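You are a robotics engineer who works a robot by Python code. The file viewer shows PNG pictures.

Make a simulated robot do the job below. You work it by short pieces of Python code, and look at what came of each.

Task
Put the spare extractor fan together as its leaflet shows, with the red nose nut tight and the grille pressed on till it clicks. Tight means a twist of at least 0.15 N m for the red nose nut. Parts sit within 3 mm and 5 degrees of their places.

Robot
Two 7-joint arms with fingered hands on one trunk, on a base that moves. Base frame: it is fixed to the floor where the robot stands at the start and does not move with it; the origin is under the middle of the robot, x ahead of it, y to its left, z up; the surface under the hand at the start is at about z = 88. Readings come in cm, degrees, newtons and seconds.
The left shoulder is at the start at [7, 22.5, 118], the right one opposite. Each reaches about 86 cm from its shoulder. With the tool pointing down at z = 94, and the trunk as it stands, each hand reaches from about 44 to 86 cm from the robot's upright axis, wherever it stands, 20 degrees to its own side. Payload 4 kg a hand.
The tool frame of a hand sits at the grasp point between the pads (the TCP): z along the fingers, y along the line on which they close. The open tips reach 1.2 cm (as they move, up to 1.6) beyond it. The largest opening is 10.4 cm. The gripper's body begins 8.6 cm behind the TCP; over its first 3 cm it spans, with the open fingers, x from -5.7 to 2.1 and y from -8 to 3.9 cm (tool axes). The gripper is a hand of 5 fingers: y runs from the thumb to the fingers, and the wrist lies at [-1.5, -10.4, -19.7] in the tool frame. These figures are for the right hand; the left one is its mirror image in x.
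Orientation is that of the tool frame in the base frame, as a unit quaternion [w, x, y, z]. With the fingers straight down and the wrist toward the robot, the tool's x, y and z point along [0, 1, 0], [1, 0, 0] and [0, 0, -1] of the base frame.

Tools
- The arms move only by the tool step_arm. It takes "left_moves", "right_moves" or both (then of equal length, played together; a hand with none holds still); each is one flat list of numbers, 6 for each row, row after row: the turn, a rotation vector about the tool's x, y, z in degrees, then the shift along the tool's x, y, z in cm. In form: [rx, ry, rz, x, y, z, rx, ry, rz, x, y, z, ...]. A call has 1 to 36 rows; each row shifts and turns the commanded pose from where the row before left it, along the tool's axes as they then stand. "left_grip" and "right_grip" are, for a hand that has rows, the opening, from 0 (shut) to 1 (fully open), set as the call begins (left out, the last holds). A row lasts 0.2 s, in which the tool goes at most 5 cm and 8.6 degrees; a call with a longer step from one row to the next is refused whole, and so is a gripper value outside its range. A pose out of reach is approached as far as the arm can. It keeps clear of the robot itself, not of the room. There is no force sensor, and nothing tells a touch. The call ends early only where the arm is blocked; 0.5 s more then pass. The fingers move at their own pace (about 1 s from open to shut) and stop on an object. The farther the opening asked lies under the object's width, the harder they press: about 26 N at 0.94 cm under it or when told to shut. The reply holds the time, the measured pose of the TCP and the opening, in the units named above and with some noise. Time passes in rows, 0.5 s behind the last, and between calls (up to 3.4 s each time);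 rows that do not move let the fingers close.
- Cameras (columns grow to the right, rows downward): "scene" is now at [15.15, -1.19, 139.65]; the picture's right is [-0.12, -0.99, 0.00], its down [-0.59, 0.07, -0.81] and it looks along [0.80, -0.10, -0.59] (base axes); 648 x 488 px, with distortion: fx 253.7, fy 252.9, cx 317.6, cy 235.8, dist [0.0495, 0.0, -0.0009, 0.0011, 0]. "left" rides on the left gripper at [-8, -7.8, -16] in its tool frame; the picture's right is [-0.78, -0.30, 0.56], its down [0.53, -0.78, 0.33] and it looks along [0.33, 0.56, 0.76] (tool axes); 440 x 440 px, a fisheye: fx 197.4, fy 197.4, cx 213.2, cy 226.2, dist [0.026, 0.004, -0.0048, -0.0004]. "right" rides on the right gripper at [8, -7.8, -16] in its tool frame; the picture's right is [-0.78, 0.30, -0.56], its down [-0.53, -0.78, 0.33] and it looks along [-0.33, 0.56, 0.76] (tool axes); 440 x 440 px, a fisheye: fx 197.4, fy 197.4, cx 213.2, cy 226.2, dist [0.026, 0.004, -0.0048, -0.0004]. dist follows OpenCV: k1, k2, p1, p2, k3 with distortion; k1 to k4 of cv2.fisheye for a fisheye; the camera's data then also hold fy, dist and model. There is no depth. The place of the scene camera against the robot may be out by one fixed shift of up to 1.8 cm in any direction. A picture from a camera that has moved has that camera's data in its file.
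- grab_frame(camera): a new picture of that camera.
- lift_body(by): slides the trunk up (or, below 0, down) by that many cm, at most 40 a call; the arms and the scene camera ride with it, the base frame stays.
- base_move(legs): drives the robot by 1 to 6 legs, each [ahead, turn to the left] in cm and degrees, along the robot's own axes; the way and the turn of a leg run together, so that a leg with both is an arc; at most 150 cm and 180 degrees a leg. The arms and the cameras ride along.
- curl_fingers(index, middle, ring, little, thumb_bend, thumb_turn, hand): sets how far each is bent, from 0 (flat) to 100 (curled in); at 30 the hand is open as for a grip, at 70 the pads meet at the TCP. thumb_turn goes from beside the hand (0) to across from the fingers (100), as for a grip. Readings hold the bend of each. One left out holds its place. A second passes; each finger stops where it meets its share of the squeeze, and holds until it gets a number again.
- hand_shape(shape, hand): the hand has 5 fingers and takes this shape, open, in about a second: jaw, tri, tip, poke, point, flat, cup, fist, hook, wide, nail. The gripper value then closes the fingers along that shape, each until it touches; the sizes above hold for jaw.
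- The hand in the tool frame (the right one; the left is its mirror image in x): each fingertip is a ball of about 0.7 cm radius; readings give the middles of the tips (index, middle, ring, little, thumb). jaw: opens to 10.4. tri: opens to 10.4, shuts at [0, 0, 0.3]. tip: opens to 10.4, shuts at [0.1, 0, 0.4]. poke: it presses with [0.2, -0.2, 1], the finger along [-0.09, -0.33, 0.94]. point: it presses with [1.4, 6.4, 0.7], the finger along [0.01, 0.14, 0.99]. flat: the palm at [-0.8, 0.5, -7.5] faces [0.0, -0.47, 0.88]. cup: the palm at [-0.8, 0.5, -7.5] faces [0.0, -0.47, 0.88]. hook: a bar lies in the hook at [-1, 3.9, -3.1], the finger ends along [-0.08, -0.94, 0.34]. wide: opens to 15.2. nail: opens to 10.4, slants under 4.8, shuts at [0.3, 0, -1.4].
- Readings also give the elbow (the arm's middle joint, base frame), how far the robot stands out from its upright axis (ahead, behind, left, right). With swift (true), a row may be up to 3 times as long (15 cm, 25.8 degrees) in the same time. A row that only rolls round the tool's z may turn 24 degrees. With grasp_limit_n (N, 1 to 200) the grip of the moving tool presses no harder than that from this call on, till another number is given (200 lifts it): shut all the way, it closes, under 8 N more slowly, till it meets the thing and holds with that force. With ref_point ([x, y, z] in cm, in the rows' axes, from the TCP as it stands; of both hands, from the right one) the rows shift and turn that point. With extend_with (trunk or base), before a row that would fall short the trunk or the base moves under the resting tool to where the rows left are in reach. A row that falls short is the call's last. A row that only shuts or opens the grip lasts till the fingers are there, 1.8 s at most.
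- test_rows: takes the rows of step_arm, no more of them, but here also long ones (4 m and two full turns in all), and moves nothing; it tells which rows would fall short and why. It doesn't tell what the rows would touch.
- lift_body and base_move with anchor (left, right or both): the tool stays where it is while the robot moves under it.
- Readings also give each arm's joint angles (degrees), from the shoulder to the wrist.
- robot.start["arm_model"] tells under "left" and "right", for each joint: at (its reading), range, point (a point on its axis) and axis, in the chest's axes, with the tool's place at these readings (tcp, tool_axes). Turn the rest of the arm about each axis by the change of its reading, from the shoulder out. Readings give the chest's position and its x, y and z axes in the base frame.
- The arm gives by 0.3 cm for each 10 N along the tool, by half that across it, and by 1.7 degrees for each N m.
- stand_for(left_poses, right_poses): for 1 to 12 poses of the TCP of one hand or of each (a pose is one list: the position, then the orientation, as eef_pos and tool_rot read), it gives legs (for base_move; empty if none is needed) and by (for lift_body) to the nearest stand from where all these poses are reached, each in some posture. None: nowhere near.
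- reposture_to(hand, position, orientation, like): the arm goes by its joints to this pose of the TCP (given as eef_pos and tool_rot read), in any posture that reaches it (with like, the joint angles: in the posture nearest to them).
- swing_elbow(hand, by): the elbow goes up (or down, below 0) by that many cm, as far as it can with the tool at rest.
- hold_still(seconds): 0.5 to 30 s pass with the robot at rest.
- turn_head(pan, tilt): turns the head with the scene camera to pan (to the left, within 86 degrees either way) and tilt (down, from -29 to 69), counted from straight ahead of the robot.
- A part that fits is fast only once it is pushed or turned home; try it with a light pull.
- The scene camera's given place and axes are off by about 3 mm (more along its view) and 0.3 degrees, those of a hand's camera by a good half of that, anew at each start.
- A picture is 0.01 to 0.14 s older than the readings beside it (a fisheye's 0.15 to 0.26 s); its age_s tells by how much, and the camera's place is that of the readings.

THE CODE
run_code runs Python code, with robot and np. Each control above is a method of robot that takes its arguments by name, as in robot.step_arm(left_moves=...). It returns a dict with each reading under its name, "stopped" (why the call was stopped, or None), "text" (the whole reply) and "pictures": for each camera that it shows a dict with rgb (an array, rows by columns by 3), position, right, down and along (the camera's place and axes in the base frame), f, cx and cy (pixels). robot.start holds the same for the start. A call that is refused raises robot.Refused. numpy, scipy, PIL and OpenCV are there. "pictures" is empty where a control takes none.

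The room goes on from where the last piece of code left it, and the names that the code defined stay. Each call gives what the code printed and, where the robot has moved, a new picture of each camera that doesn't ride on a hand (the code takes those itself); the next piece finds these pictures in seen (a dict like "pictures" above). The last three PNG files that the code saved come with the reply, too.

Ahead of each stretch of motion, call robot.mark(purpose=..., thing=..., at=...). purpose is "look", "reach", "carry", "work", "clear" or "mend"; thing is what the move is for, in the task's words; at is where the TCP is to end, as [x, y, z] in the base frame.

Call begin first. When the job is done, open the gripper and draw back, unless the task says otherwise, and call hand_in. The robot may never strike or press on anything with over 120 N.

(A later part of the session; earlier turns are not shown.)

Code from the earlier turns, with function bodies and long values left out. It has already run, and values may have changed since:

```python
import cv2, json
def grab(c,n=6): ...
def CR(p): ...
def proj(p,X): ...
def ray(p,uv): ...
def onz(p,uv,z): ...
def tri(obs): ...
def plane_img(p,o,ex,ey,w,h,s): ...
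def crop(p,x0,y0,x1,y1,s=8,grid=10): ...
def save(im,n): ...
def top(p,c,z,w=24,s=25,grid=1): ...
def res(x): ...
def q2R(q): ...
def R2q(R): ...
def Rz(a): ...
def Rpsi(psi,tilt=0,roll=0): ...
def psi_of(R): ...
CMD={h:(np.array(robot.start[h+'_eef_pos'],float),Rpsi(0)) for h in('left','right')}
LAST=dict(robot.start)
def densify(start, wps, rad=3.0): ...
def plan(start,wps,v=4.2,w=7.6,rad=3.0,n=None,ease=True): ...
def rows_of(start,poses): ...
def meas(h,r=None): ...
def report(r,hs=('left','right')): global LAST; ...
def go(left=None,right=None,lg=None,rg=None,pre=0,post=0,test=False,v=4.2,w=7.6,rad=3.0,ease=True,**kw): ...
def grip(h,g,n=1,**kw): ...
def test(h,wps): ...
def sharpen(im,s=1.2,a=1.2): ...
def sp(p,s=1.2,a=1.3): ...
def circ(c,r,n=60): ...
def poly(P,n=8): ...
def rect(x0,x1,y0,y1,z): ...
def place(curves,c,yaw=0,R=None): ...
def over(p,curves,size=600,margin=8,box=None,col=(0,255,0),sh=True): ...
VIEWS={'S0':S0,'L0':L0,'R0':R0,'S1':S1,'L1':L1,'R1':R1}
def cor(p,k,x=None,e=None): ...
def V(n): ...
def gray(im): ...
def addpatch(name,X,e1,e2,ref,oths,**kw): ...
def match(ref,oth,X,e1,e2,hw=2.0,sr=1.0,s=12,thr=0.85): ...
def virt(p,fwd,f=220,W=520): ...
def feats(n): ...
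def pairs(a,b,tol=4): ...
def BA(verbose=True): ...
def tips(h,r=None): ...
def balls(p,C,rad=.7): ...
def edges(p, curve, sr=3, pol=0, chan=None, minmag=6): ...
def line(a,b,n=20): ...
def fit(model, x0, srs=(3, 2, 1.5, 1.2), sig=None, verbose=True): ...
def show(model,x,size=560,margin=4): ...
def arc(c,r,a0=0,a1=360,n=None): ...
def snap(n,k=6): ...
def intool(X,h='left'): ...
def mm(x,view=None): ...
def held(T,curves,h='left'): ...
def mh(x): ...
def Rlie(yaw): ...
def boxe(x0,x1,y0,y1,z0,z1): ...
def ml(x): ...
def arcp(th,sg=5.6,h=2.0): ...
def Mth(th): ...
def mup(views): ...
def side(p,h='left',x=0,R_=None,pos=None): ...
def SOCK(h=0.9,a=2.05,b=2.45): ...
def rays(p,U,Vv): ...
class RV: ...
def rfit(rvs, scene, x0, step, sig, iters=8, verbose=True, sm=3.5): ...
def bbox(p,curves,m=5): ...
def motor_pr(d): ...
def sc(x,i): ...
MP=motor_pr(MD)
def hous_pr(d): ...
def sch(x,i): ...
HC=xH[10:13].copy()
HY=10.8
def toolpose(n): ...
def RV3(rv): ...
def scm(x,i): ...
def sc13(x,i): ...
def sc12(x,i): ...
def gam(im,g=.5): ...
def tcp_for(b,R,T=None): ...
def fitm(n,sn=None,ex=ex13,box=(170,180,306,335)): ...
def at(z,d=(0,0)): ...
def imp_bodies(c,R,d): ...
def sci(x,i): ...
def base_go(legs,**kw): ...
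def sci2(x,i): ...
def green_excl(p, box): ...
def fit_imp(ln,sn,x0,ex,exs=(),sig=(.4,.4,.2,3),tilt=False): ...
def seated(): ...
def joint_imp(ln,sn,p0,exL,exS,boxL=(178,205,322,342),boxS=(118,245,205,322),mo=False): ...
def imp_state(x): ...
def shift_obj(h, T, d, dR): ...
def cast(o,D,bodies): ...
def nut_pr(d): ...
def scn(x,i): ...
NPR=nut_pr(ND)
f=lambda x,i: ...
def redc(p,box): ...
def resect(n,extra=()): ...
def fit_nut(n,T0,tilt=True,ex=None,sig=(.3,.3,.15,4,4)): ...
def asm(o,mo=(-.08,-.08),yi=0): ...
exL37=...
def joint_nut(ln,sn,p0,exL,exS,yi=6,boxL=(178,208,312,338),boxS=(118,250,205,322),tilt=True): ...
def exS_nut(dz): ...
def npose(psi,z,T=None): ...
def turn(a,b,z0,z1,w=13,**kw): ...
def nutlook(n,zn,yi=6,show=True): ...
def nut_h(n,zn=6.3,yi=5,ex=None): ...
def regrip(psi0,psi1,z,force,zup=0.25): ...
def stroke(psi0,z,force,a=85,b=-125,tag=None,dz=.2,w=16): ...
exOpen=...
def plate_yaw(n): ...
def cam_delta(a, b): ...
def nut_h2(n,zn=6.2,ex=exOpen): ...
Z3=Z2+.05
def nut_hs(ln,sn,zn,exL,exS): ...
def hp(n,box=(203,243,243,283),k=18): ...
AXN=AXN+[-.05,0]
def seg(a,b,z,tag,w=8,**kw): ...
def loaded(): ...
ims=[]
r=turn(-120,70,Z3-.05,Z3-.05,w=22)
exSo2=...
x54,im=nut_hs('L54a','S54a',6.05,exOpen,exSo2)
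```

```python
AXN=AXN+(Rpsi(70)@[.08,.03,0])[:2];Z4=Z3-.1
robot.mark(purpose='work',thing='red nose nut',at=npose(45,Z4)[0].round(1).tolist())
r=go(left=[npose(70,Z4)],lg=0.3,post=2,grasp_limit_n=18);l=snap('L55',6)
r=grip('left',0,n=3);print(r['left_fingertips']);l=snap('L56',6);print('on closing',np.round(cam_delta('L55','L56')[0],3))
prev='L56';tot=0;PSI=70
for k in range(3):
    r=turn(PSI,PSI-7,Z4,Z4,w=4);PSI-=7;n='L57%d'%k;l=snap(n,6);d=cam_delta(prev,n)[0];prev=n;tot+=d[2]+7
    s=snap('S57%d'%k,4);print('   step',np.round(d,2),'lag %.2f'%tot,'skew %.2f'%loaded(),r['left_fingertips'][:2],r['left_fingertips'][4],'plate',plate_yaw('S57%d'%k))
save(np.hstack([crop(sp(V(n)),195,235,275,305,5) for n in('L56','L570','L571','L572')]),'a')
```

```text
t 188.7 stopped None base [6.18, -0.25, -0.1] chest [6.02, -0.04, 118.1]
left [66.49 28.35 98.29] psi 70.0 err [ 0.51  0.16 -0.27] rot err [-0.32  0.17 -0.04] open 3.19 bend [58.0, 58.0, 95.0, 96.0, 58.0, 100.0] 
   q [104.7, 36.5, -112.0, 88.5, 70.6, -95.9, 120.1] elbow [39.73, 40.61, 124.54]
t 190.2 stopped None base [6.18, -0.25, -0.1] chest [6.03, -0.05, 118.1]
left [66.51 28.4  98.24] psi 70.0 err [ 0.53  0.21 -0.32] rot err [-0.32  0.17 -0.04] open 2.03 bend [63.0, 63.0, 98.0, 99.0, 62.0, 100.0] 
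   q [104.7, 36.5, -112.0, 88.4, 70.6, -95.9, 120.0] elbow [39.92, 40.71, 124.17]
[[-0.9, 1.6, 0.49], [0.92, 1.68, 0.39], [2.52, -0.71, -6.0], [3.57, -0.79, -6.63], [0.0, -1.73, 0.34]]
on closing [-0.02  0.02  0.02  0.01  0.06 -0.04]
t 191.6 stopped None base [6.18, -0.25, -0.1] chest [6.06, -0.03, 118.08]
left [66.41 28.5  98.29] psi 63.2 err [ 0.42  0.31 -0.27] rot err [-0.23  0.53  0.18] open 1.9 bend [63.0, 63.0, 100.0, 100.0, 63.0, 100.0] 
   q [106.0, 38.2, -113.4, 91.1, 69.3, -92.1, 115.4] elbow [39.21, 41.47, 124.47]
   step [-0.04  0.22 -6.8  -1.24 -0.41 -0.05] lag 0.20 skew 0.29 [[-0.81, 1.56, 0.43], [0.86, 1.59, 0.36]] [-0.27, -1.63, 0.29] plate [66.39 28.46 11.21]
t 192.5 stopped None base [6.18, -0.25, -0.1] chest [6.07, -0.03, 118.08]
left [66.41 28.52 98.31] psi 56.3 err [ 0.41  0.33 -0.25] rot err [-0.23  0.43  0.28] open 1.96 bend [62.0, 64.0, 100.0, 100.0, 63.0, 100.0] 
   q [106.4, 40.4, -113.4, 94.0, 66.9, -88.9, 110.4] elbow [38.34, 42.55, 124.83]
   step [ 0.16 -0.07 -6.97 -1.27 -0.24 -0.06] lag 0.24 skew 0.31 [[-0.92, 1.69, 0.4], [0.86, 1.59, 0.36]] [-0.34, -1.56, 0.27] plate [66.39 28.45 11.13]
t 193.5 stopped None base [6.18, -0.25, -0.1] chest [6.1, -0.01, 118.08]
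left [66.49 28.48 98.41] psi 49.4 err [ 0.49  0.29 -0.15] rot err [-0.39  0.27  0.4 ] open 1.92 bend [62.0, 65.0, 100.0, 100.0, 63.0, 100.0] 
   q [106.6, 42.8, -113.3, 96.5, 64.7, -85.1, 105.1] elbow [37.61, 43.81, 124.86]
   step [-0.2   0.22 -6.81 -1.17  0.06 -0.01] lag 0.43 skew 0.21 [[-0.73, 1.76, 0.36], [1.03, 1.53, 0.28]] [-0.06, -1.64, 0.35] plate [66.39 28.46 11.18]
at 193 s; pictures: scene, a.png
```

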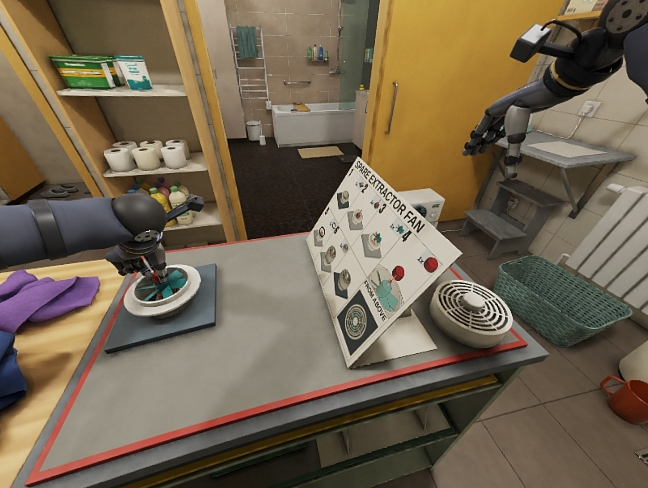

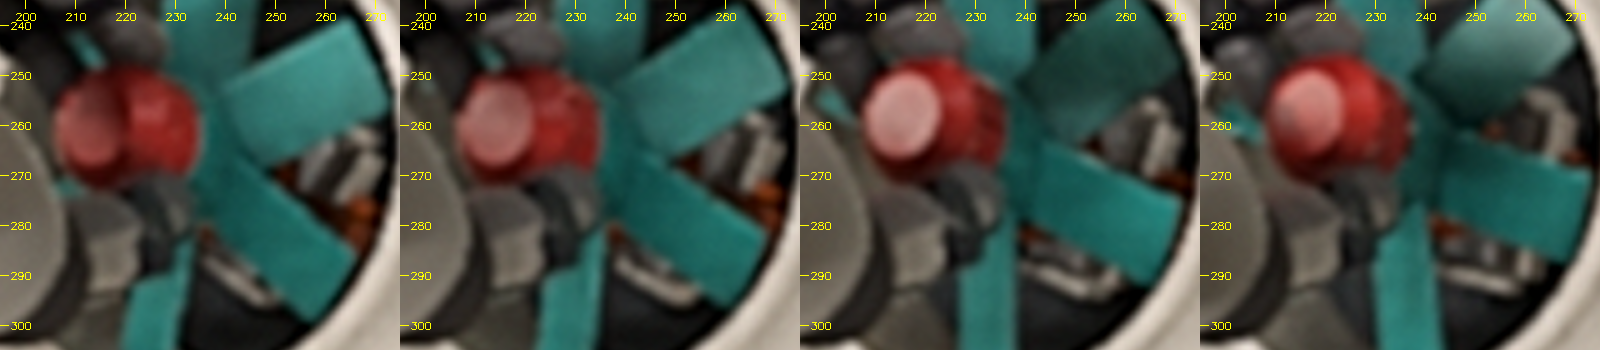

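```python
robot.mark(purpose='work',thing='red nose nut',at=npose(35,Z4)[0].round(1).tolist())
for k in range(3,5):
    r=turn(PSI,PSI-7,Z4,Z4,w=4);PSI-=7;n='L57%d'%k;l=snap(n,8);d=cam_delta(prev,n)[0];prev=n;tot+=d[2]+7
    s=snap('S57%d'%k,4);print('   step',np.round(d,2),'lag %.2f'%tot,'skew %.2f'%loaded(),r['left_fingertips'][:2],r['left_fingertips'][4],'plate',plate_yaw('S57%d'%k))
save(np.vstack([np.hstack([crop(sp(V(n),1.2,2),205,240,245,280,12,0) for n in ns]) for ns in(('L56','L570','L571'),('L572','L573','L574'))]),'a')
```

```text
t 194.8 stopped None base [6.18, -0.25, -0.1] chest [6.09, 0.02, 118.08]
left [66.44 28.48 98.42] psi 42.6 err [ 0.43  0.3  -0.14] rot err [-0.01  0.26  0.61] open 1.83 bend [62.0, 64.0, 100.0, 100.0, 63.0, 100.0] 
   q [106.7, 44.9, -113.1, 98.4, 63.2, -81.7, 99.4] elbow [36.9, 44.74, 124.38]
   step [ 0.28 -0.18 -7.15 -1.26 -0.   -0.2 ] lag 0.28 skew 0.18 [[-1.01, 1.72, 0.42], [0.88, 1.49, 0.32]] [-0.25, -1.61, 0.35] plate [66.39 28.47 11.15]
t 195.7 stopped None base [6.18, -0.25, -0.1] chest [6.07, 0.12, 118.34]
left [66.44 28.45 98.23] psi 35.5 err [ 0.42  0.27 -0.33] rot err [-0.05  0.15  0.49] open 1.83 bend [61.0, 64.0, 100.0, 100.0, 63.0, 100.0] 
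   q [107.4, 47.1, -113.9, 100.3, 62.0, -76.9, 93.8] elbow [35.89, 45.29, 124.63]
   step [ 0.21  0.16 -6.85 -1.15  0.1  -0.05] lag 0.43 skew -0.02 [[-0.97, 1.96, 0.38], [0.88, 1.49, 0.32]] [-0.02, -1.5, 0.23] plate [66.38 28.48 10.95]
at 196 s; pictures: scene, a.png
```

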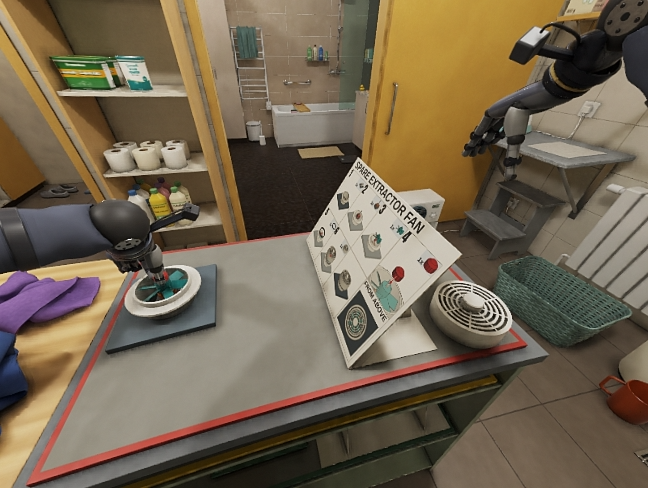

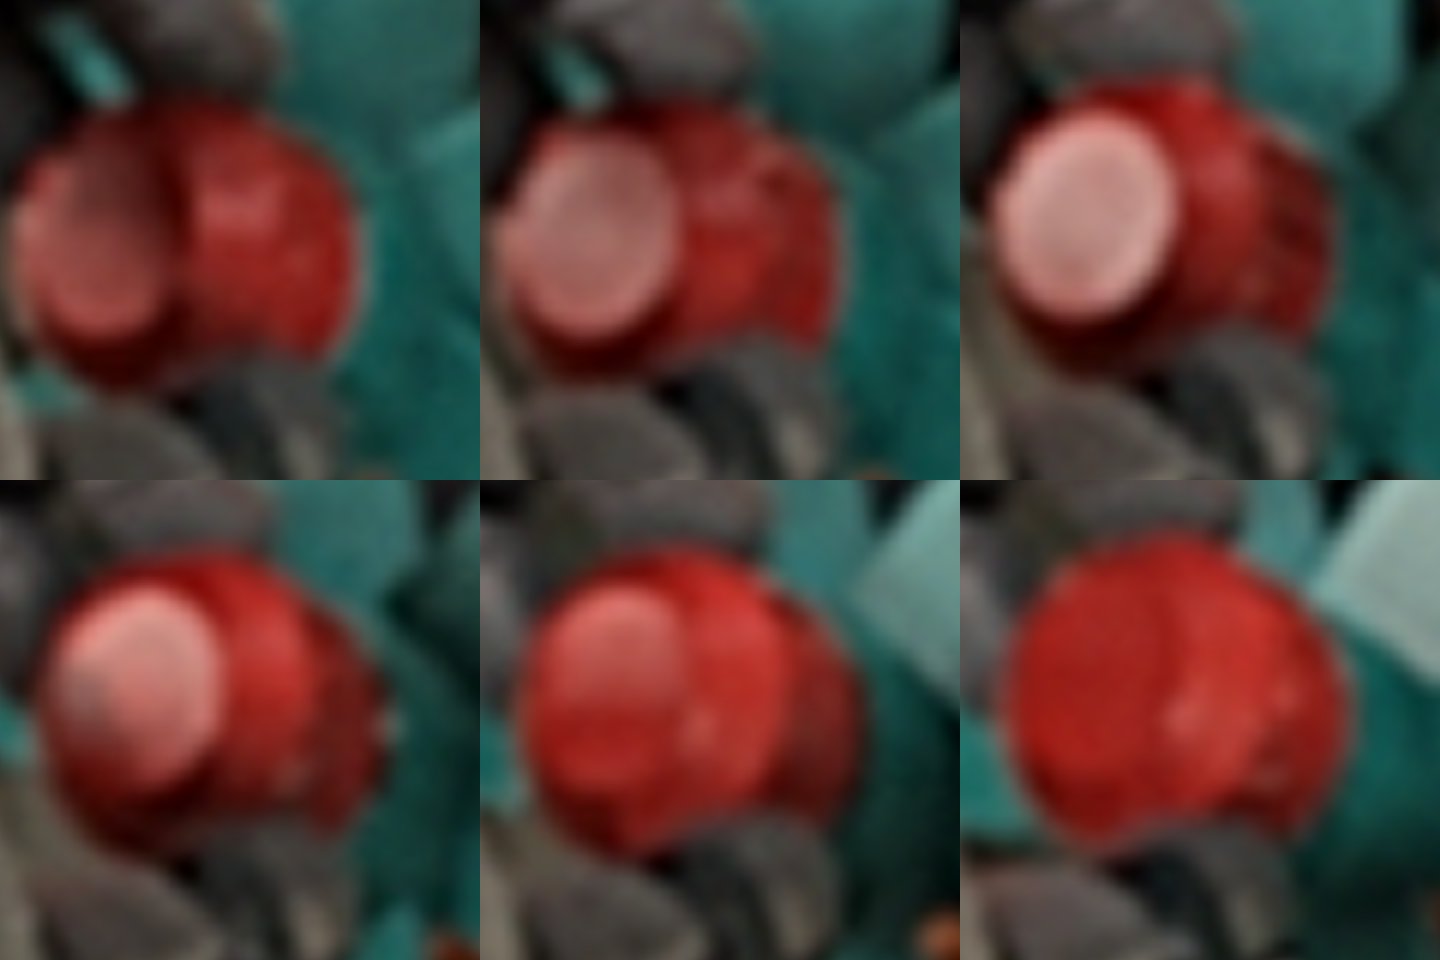

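```python
robot.mark(purpose='clear',thing='red nose nut',at=CMD['left'][0].round(1).tolist())
r=grip('left',0.42,n=3);l=snap('L58',8);s=snap('S58',6);print('spring-back',np.round(cam_delta('L574','L58')[0],3),plate_yaw('S58'))
exSo3=[[(110,230),(180,230),(180,268),(178,287),(160,290),(153,280),(150,278),(146,283),(135,280),(120,278),(110,270)]]
x58,im=nut_hs('L58','S58',6.05,exOpen,exSo3);print(x58);save(im,'a')
```

```text
t 198.1 stopped None base [6.18, -0.25, -0.1] chest [6.03, 0.03, 118.33]
left [66.49 28.5  98.35] psi 35.1 err [ 0.47  0.32 -0.21] rot err [-0.1   0.31  0.08] open 4.17 bend [53.0, 53.0, 95.0, 96.0, 55.0, 100.0] 
   q [107.4, 47.1, -113.9, 100.0, 62.1, -76.7, 93.2] elbow [35.89, 45.29, 124.63]
spring-back [-0.17 -0.11 -0.7  -0.11 -0.03  0.09] [66.38 28.47 11.1 ]
L58 nut z 6.10 imp yaw 24.0 motor yaw 0.9 imp [-0.03  0.01] nut [ 0.02 -0.02] in tool [0.04 0.03 1.8 ]
[ 6.1  23.99 -0.03  0.01 -0.02  0.19  0.07  0.    0.02 -0.1   0.02 -0.02  0.9 ]
at 198 s; pictures: scene, a.png
```

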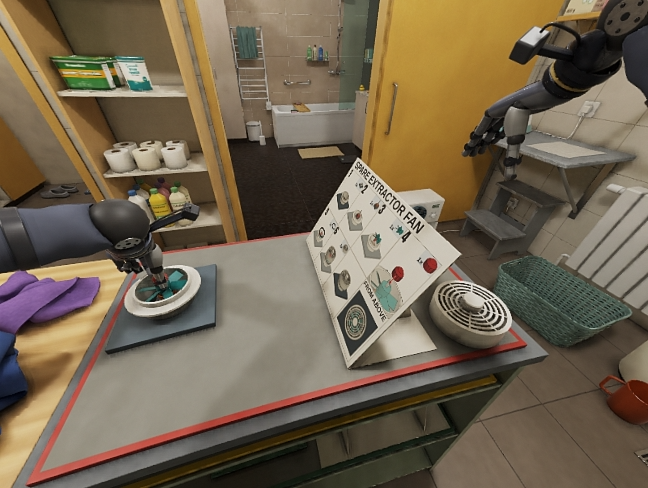

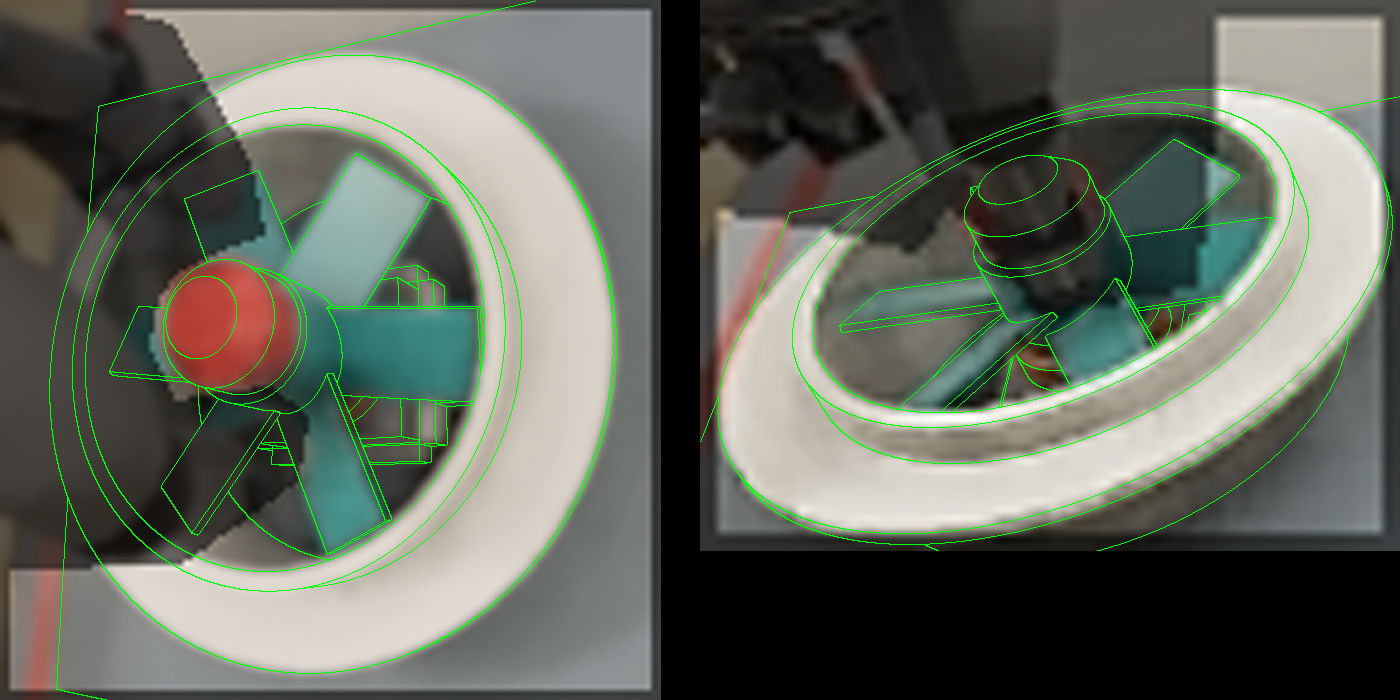

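```python
robot.mark(purpose='mend',thing='impeller',at=npose(11,Z4-1.25)[0].round(1).tolist())
r=go(left=[npose(35,Z4-1.25)],lg=0.38,v=0.8)
r=grip('left',0,n=2,grasp_limit_n=4);print(r['left_fingertips'])
r=turn(35,11,Z4-1.25,Z4-1.25,w=7);print(r['left_fingertips'])
l=snap('L59',6)
exH=[[(170,190),(210,200),(226,232),(230,246),(220,243),(211,246),(204,252),(200,262),(208,276),(221,273),(231,272),(238,278),(236,292),(222,304),(212,311),(170,312)]]
def imp_yaw(n,ex,box=(170,180,312,340)):
    l=V(n);yi=nut_h2(n,ex=ex);rv=[RV(l,box,ex,ss=2)]
    def f(x,i):
        o=HC+x[4:7];return [(o+[x[2],x[3],x[0]],np.eye(3),NPR)]+asm(o,x[2:4],x[1])
    x=rfit(rv,f,[6.1,yi,-.02,-.05,0,0,0],[.05,1]+[.04]*5,[.4,10,.1,.1,.3,.3,.3],iters=10,verbose=False);print(x);return x,rv[0].pic(f(x,0),800)
x59,im=imp_yaw('L59',exH);save(im,'a')
```

```text
t 198.9 stopped None base [6.18, -0.25, -0.1] chest [6.04, 0.04, 118.33]
left [66.37 28.45 97.1 ] psi 35.1 err [ 0.35  0.27 -0.21] rot err [-0.1   0.31  0.08] open 3.93 bend [55.0, 55.0, 95.0, 96.0, 55.0, 100.0] 
   q [105.9, 47.1, -114.2, 100.2, 60.8, -75.9, 94.3] elbow [36.07, 45.31, 124.2]
t 200.6 stopped None base [6.18, -0.25, -0.1] chest [6.02, 0.02, 118.33]
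left [66.35 28.43 97.14] psi 35.1 err [ 0.33  0.25 -0.17] rot err [-0.1   0.31  0.08] open 2.2 bend [62.0, 62.0, 99.0, 100.0, 61.0, 100.0] 
   q [105.9, 47.1, -114.2, 100.2, 60.7, -75.9, 94.3] elbow [36.19, 45.37, 124.24]
[[-0.86, 1.84, 0.44], [0.95, 1.71, 0.43], [2.51, -0.59, -6.09], [3.67, -0.81, -6.62], [0.0, -2.12, 0.31]]
t 202.0 stopped None base [6.18, -0.25, -0.1] chest [6.05, 0.15, 118.45]
left [66.41 28.57 97.22] psi 11.2 err [ 0.37  0.4  -0.09] rot err [0.2  0.43 0.2 ] open 2.11 bend [61.0, 64.0, 100.0, 100.0, 61.0, 100.0] 
   q [106.4, 53.6, -114.5, 101.9, 62.2, -60.4, 69.7] elbow [33.29, 47.99, 123.71]
[[-0.86, 1.84, 0.44], [0.94, 1.53, 0.43], [2.54, -0.47, -6.18], [3.71, -0.74, -6.8], [-0.05, -2.0, 0.28]]
[ 6.11 22.4   0.02 -0.05 -0.14 -0.1  -0.04]
at 202 s; pictures: scene, a.png
```

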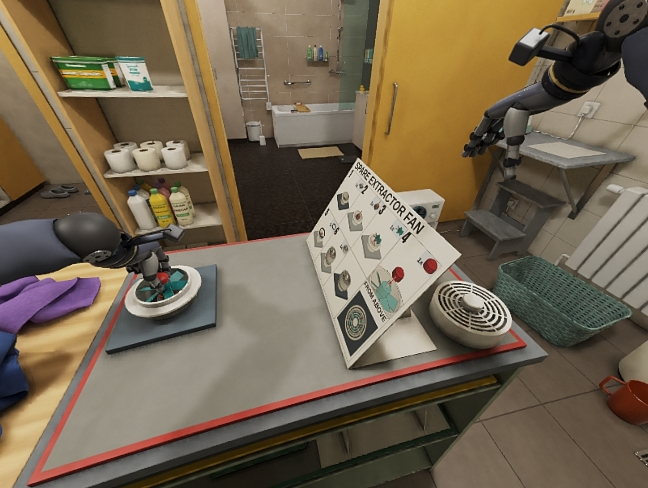

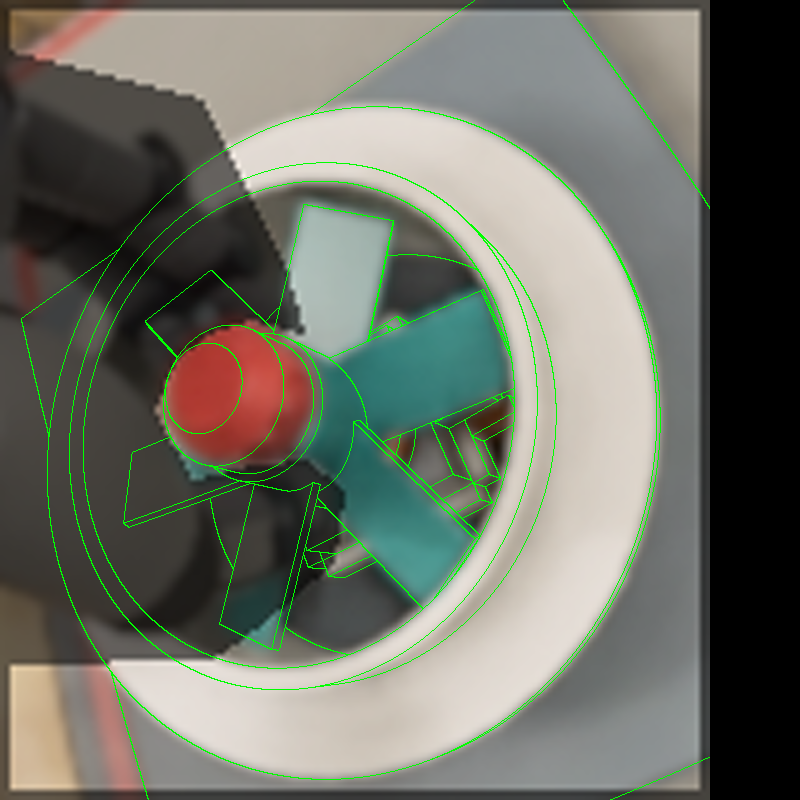

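```python
p,R=CMD['left']
robot.mark(purpose='clear',thing='impeller',at=[64,36,106])
r=go(left=[(p+[0,0,6],R),((64,36,106),Rpsi(-15))],lg=0.45,pre=2,v=3,rad=3)
l=snap('L60',8);s=snap('S60',8);r4=snap('R60',10)
save(crop(sp(r4),60,170,220,370,6,10),'a')
print(onz(r4,(147,232),89),onz(V('R1'),(147,232),89))
save(np.hstack([top(sp(q),(72,-37),88.9,18,40) for q in(V('R1'),r4)]),'b')
save(np.hstack([crop(sp(l),230,215,370,355,5.5),crop(s,120,255,205,340,770/85)[:770]]),'c')
```

```text
t 205.3 stopped None base [6.18, -0.25, -0.1] chest [5.93, 0.01, 118.45]
left [ 64.59  36.16 105.91] psi -15.0 err [ 0.59  0.16 -0.09] rot err [-0.28  0.36  0.05] open 4.65 bend [52.0, 52.0, 95.0, 96.0, 53.0, 100.0] 
   q [113.3, 67.8, -107.4, 95.1, 91.3, -57.4, 13.4] elbow [26.63, 52.39, 123.59]
[ 79.73 -35.03  89.  ] [ 73.75 -34.93  89.  ]
at 205 s; pictures: scene, a.png, b.png, c.png
```

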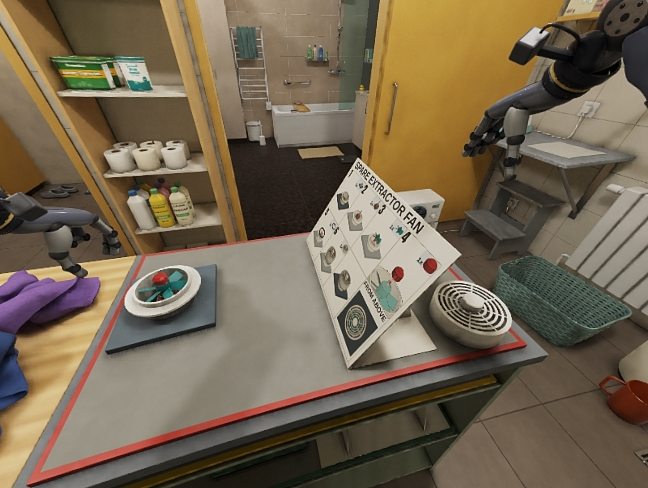

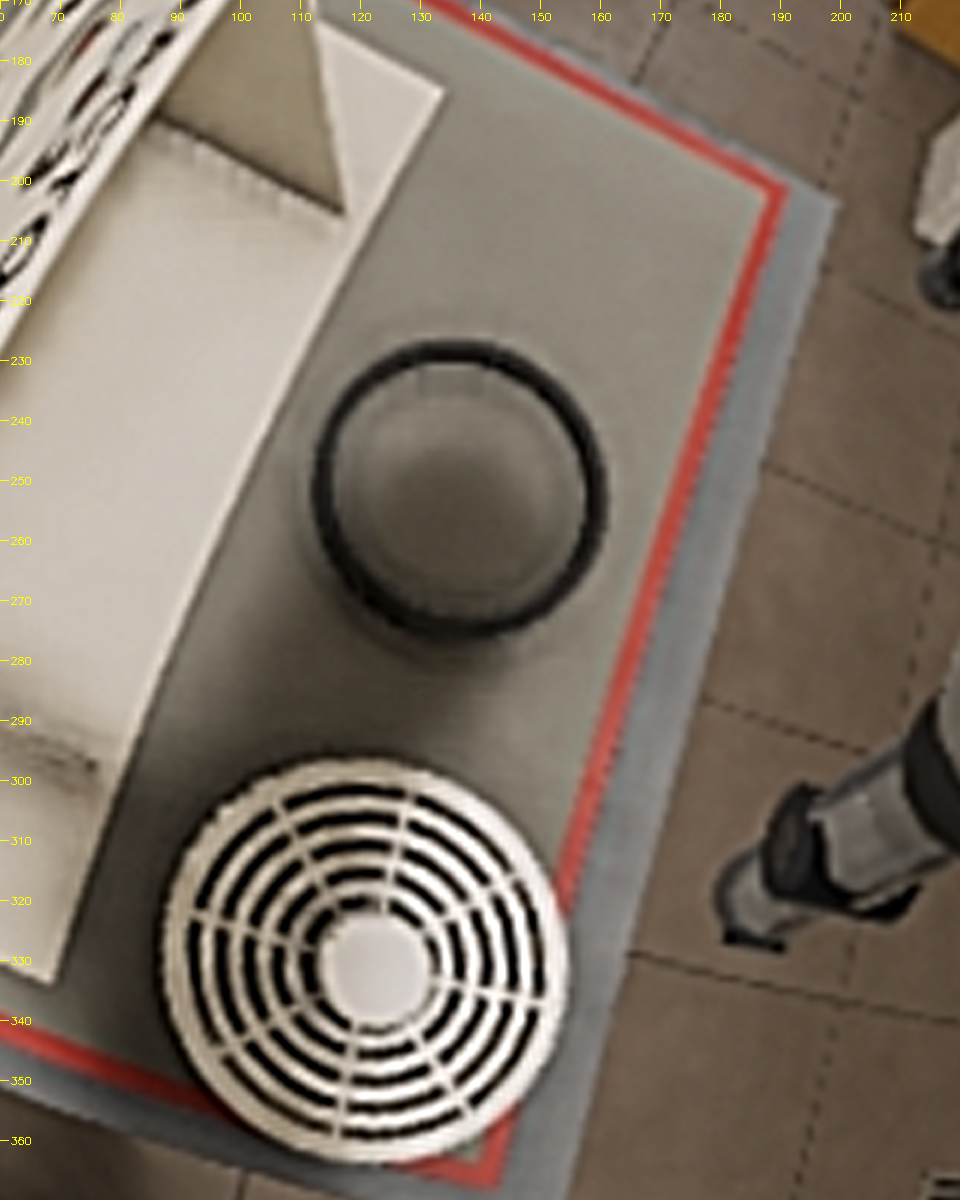

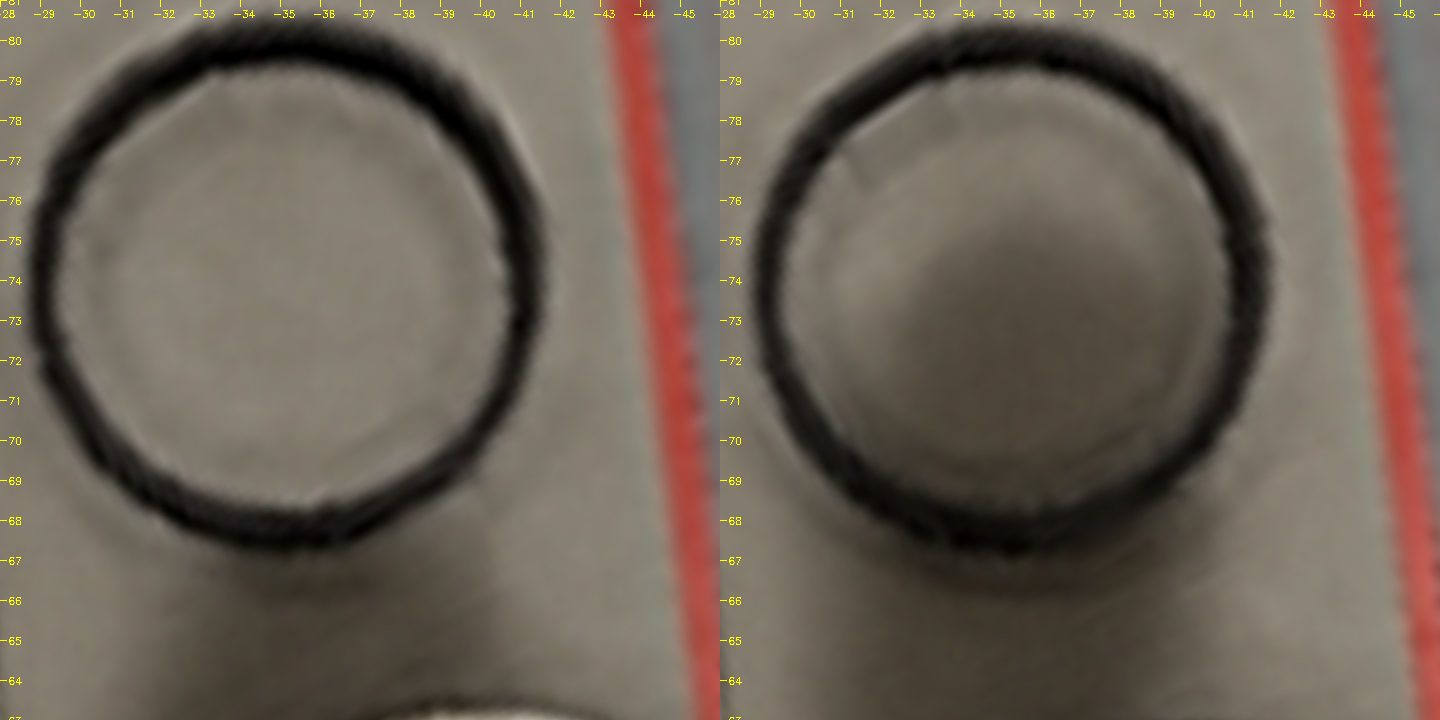

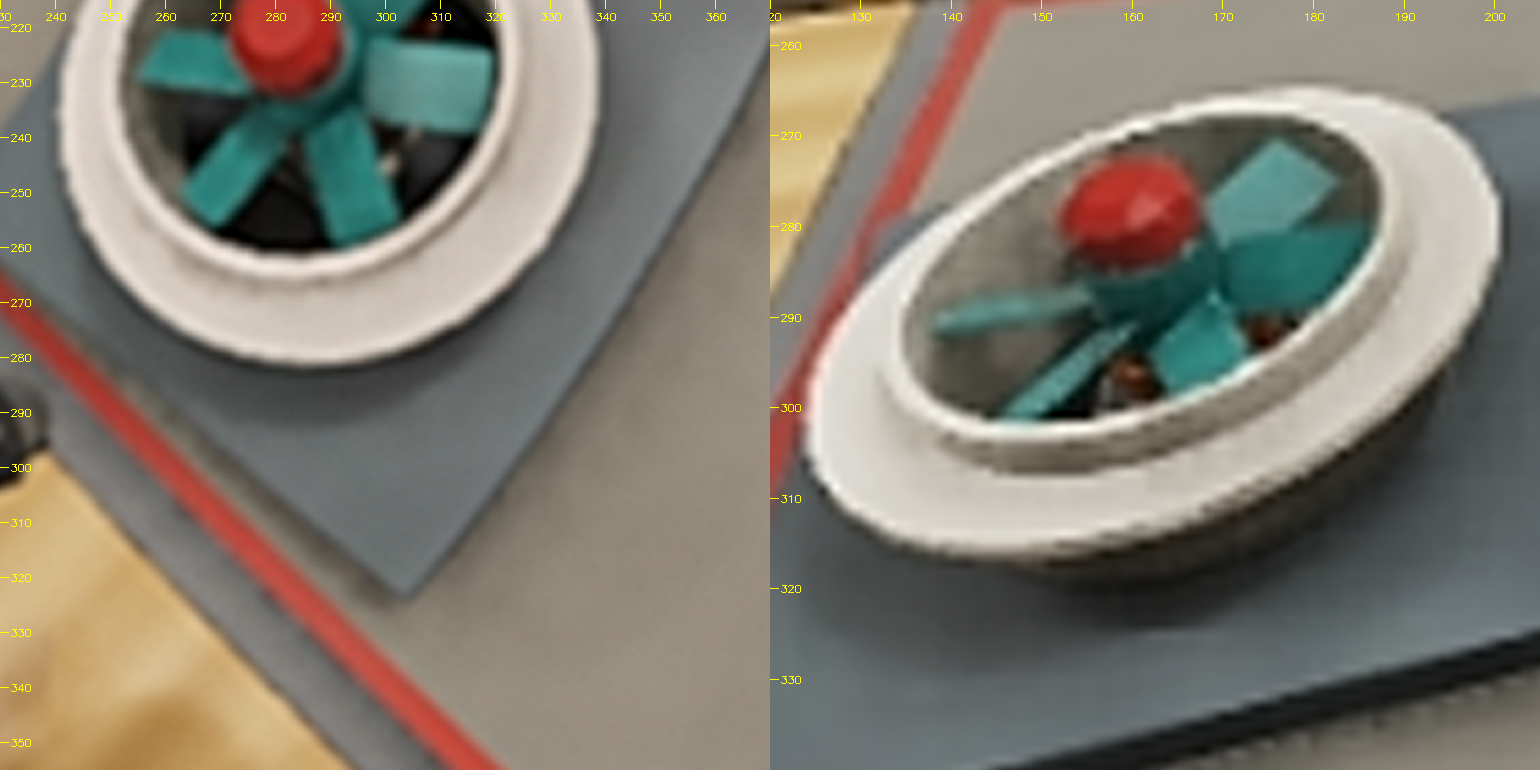

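```python
import inspect
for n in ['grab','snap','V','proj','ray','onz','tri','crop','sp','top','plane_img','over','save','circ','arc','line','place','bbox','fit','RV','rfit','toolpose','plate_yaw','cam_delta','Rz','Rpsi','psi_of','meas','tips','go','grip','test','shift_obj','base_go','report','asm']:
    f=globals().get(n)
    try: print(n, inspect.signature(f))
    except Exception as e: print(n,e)
print(list(VIEWS.keys()))
print(CMD)
print({k:v for k,v in LAST.items() if k not in('pictures','text')})
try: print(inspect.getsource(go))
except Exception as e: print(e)
```

```text
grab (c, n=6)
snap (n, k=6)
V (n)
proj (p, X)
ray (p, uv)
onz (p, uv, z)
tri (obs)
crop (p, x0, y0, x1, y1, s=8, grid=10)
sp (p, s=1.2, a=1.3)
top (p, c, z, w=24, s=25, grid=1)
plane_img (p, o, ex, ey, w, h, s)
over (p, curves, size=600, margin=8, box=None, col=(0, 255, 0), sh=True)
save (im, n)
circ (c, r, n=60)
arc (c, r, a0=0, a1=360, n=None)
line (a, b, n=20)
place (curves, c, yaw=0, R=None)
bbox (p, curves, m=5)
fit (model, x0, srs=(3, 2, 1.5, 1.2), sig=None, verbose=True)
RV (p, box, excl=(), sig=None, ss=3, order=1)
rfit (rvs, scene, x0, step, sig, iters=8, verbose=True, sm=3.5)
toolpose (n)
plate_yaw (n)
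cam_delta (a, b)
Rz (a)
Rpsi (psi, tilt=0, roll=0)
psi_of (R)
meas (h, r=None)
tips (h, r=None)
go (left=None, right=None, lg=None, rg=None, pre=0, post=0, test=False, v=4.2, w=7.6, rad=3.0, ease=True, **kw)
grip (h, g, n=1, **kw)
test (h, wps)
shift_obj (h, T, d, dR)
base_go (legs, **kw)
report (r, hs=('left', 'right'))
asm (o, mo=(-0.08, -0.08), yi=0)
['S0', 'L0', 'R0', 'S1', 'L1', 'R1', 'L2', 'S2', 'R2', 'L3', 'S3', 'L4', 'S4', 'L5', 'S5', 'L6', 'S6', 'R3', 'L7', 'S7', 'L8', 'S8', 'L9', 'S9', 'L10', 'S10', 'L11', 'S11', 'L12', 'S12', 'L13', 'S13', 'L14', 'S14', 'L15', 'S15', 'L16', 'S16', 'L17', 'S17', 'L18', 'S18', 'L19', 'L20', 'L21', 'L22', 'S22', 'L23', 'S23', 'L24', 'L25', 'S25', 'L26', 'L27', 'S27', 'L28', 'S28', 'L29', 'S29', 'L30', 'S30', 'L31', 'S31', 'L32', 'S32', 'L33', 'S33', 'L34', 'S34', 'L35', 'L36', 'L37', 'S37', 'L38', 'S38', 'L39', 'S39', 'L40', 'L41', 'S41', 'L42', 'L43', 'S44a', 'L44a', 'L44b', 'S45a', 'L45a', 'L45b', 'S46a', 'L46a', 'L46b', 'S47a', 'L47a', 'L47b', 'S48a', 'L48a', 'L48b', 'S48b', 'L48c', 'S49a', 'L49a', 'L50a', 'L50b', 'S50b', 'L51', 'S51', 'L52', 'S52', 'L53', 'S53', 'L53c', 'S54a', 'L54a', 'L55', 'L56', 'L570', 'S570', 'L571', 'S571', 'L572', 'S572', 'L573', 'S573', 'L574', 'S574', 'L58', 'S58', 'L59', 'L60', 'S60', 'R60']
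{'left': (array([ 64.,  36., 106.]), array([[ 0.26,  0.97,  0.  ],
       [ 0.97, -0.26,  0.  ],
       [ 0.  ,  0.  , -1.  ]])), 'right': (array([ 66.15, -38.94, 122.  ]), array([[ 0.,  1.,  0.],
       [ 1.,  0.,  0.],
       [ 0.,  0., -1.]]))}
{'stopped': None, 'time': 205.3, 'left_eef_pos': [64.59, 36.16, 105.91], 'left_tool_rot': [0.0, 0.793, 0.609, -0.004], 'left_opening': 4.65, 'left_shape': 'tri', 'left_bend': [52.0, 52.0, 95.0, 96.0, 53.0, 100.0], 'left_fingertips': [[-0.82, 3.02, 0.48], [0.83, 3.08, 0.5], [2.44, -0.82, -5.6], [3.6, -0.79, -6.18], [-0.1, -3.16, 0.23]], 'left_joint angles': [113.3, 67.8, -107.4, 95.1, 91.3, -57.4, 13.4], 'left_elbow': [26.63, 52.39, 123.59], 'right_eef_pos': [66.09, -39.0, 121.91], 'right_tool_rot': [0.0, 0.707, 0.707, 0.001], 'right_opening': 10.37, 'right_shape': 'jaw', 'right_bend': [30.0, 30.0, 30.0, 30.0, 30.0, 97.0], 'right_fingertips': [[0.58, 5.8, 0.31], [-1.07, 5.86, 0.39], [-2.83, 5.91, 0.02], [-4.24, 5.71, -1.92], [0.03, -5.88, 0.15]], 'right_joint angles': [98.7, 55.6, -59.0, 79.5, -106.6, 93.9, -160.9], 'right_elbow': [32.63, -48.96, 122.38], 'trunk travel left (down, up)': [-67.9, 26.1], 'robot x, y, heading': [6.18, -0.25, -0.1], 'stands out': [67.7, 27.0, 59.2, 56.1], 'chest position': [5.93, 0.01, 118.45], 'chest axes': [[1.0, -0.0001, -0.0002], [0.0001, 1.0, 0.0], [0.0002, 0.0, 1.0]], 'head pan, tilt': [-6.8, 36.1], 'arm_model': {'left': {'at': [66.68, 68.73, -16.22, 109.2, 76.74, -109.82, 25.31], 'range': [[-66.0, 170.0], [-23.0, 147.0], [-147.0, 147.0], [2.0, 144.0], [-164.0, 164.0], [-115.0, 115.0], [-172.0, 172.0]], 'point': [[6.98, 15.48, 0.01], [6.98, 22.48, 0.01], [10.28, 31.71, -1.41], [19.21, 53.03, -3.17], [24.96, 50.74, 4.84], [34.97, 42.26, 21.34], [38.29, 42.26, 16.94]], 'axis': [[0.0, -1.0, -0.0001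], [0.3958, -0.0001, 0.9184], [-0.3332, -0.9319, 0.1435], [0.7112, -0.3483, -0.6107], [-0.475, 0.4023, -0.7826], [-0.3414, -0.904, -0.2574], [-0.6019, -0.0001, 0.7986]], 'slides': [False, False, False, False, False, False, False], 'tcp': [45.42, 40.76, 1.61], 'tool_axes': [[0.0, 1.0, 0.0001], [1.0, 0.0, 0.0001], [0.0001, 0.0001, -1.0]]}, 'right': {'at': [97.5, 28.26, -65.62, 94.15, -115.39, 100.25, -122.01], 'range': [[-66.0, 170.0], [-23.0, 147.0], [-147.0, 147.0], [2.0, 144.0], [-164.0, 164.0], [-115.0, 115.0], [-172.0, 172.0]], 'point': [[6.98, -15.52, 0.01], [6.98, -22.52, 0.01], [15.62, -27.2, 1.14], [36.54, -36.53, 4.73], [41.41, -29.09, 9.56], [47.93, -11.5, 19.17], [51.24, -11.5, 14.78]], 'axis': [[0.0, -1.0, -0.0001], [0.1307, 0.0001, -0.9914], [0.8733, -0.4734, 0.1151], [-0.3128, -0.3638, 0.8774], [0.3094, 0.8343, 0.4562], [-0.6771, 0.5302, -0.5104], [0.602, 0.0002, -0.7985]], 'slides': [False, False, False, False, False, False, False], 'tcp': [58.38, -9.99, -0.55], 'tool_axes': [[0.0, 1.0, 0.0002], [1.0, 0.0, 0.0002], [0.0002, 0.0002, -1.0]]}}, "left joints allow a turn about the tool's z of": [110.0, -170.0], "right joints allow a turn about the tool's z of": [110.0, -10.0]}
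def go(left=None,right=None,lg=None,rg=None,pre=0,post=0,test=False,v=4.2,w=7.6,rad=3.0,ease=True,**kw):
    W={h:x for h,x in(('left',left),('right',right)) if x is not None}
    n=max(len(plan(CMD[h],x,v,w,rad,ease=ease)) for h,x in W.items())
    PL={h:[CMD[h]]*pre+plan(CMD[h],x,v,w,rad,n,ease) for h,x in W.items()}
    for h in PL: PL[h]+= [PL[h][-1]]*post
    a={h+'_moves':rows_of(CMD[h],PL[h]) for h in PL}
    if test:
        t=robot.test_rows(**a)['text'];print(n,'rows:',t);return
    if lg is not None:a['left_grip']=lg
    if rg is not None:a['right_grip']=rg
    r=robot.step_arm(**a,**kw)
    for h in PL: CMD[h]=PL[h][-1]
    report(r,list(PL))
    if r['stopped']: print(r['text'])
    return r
at 205 s; pictures: none, as the robot has not moved
```

```python
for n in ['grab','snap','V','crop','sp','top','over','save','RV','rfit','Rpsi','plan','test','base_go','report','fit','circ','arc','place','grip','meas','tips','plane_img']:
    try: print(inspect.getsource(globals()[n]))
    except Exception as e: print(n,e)
S=snap('S61',8);R=snap('R61',8)
from PIL import Image
save(Image.fromarray(np.clip(S['rgb'],0,255).astype(np.uint8)).resize((1296,976),Image.LANCZOS),'a')
save(Image.fromarray(np.clip(R['rgb'],0,255).astype(np.uint8)).resize((1100,1100),Image.LANCZOS),'b')
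```

```text
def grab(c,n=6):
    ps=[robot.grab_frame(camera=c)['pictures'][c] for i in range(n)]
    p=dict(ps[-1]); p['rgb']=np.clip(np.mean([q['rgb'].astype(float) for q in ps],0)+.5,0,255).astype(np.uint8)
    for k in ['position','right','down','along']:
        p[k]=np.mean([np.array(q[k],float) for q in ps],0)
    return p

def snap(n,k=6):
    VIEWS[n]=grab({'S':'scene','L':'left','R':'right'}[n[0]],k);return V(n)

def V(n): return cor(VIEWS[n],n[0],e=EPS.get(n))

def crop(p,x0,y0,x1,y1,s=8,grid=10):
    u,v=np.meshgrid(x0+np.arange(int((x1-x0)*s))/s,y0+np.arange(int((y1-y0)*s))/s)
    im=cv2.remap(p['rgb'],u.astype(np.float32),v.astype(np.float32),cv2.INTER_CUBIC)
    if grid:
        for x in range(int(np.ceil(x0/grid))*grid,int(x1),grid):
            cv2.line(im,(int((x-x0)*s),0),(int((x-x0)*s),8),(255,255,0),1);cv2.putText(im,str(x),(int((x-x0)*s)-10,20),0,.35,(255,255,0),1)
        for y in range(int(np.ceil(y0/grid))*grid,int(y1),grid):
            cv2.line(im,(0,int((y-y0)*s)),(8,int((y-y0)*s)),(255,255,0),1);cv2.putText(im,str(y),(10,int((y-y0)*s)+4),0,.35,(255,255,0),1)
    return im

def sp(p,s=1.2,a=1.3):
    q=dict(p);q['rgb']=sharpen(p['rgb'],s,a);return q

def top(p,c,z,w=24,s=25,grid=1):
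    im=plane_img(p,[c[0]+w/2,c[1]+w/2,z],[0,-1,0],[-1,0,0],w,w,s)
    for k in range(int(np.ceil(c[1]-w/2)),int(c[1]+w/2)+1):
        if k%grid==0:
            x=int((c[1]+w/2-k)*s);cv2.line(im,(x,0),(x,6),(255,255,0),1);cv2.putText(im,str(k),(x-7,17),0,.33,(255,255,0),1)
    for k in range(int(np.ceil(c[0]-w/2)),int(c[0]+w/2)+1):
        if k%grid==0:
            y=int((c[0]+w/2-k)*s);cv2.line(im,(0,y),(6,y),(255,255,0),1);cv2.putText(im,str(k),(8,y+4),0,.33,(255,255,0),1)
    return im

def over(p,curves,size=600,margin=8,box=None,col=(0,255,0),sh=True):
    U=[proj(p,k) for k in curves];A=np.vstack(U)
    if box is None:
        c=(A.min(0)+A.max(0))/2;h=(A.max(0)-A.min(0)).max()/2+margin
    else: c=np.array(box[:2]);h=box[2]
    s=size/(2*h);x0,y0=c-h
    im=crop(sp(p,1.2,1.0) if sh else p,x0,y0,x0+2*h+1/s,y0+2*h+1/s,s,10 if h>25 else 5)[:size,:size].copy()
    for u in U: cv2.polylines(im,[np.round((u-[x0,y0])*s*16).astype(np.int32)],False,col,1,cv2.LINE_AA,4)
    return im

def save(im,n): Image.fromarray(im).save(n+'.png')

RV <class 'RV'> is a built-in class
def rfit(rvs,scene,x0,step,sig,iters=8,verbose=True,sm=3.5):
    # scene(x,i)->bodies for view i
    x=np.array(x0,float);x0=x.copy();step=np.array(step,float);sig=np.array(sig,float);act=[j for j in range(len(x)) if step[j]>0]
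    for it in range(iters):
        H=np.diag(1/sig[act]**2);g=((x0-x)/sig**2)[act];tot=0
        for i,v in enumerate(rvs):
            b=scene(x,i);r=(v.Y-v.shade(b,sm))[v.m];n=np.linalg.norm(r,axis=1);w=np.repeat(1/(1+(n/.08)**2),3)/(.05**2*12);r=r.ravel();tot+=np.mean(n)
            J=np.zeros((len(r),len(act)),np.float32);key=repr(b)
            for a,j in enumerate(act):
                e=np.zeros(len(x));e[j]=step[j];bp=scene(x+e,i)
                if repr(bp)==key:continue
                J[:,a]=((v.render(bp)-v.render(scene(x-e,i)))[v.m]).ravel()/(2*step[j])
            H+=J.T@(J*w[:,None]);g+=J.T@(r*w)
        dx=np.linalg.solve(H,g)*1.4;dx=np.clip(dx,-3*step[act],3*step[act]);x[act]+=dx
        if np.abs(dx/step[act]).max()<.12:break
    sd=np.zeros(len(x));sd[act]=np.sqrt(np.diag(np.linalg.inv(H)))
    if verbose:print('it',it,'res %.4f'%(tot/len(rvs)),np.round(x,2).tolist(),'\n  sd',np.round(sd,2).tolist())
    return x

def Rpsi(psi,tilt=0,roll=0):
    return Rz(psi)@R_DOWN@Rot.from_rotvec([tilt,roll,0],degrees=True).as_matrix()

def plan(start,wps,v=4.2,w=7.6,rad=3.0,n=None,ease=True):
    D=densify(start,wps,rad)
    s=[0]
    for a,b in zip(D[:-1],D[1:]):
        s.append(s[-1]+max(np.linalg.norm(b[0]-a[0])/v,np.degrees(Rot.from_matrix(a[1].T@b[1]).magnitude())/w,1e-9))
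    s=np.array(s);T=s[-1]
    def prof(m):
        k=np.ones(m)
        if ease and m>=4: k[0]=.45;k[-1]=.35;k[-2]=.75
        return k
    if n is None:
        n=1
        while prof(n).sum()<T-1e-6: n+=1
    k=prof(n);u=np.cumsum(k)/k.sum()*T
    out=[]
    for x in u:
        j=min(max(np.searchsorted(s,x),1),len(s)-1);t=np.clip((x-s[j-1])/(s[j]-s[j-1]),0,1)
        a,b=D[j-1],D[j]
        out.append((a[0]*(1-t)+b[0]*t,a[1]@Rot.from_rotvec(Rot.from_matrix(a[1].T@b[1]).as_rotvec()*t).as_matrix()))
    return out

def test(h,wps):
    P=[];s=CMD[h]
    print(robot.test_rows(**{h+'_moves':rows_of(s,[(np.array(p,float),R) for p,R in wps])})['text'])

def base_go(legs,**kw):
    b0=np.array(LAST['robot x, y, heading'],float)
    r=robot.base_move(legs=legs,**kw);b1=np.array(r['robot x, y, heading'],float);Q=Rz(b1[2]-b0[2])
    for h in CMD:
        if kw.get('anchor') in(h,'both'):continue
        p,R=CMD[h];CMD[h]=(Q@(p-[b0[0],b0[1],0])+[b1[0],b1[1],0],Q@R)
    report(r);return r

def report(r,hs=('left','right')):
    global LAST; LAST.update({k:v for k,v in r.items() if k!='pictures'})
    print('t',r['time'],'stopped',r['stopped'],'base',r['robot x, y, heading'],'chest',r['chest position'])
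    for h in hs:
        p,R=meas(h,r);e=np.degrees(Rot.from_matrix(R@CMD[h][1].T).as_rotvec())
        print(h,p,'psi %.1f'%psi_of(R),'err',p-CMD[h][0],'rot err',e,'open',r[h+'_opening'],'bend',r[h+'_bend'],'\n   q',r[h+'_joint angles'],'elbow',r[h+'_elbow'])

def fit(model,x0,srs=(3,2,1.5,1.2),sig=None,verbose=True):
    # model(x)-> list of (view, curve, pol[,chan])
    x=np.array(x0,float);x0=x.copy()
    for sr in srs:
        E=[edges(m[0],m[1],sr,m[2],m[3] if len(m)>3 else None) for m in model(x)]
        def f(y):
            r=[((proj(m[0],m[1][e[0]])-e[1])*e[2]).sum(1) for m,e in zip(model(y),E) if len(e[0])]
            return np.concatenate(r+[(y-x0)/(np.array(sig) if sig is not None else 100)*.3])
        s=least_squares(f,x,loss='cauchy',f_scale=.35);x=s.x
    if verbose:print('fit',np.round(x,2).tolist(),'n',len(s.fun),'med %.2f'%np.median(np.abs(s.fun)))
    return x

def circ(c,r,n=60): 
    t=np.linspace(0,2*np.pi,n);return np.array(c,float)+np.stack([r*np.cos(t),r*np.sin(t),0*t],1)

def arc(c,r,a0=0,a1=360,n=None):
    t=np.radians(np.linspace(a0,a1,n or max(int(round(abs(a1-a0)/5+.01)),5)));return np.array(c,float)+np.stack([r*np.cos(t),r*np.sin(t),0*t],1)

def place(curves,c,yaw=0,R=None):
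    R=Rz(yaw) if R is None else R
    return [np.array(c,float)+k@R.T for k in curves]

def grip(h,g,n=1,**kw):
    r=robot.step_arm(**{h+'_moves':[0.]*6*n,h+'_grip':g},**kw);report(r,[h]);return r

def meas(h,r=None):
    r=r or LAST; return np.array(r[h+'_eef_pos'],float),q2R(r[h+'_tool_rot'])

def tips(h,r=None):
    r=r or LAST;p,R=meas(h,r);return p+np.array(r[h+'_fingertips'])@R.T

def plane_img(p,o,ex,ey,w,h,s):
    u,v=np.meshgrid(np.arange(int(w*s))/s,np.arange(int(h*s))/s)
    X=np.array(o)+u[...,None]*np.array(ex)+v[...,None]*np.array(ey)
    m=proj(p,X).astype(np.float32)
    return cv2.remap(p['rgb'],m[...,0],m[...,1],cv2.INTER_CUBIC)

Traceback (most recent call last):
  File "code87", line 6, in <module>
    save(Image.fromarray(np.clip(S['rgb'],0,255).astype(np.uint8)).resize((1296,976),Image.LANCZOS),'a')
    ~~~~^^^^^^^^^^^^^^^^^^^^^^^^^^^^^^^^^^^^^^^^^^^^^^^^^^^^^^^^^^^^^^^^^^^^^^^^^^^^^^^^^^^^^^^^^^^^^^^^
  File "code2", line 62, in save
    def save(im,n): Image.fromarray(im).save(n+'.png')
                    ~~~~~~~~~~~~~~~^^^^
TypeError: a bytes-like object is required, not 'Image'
at 205 s; pictures: none, as the robot has not moved
```

```python
save(cv2.resize(S['rgb'],(1296,976),interpolation=cv2.INTER_CUBIC),'a')
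save(cv2.resize(R['rgb'],(1100,1100),interpolation=cv2.INTER_CUBIC),'b')
print(R['position'],S['position'])
```

```text
[ 58.13 -31.14 137.86] [ 21.97  -1.7  139.21]
at 205 s; pictures: a.png, b.png
```

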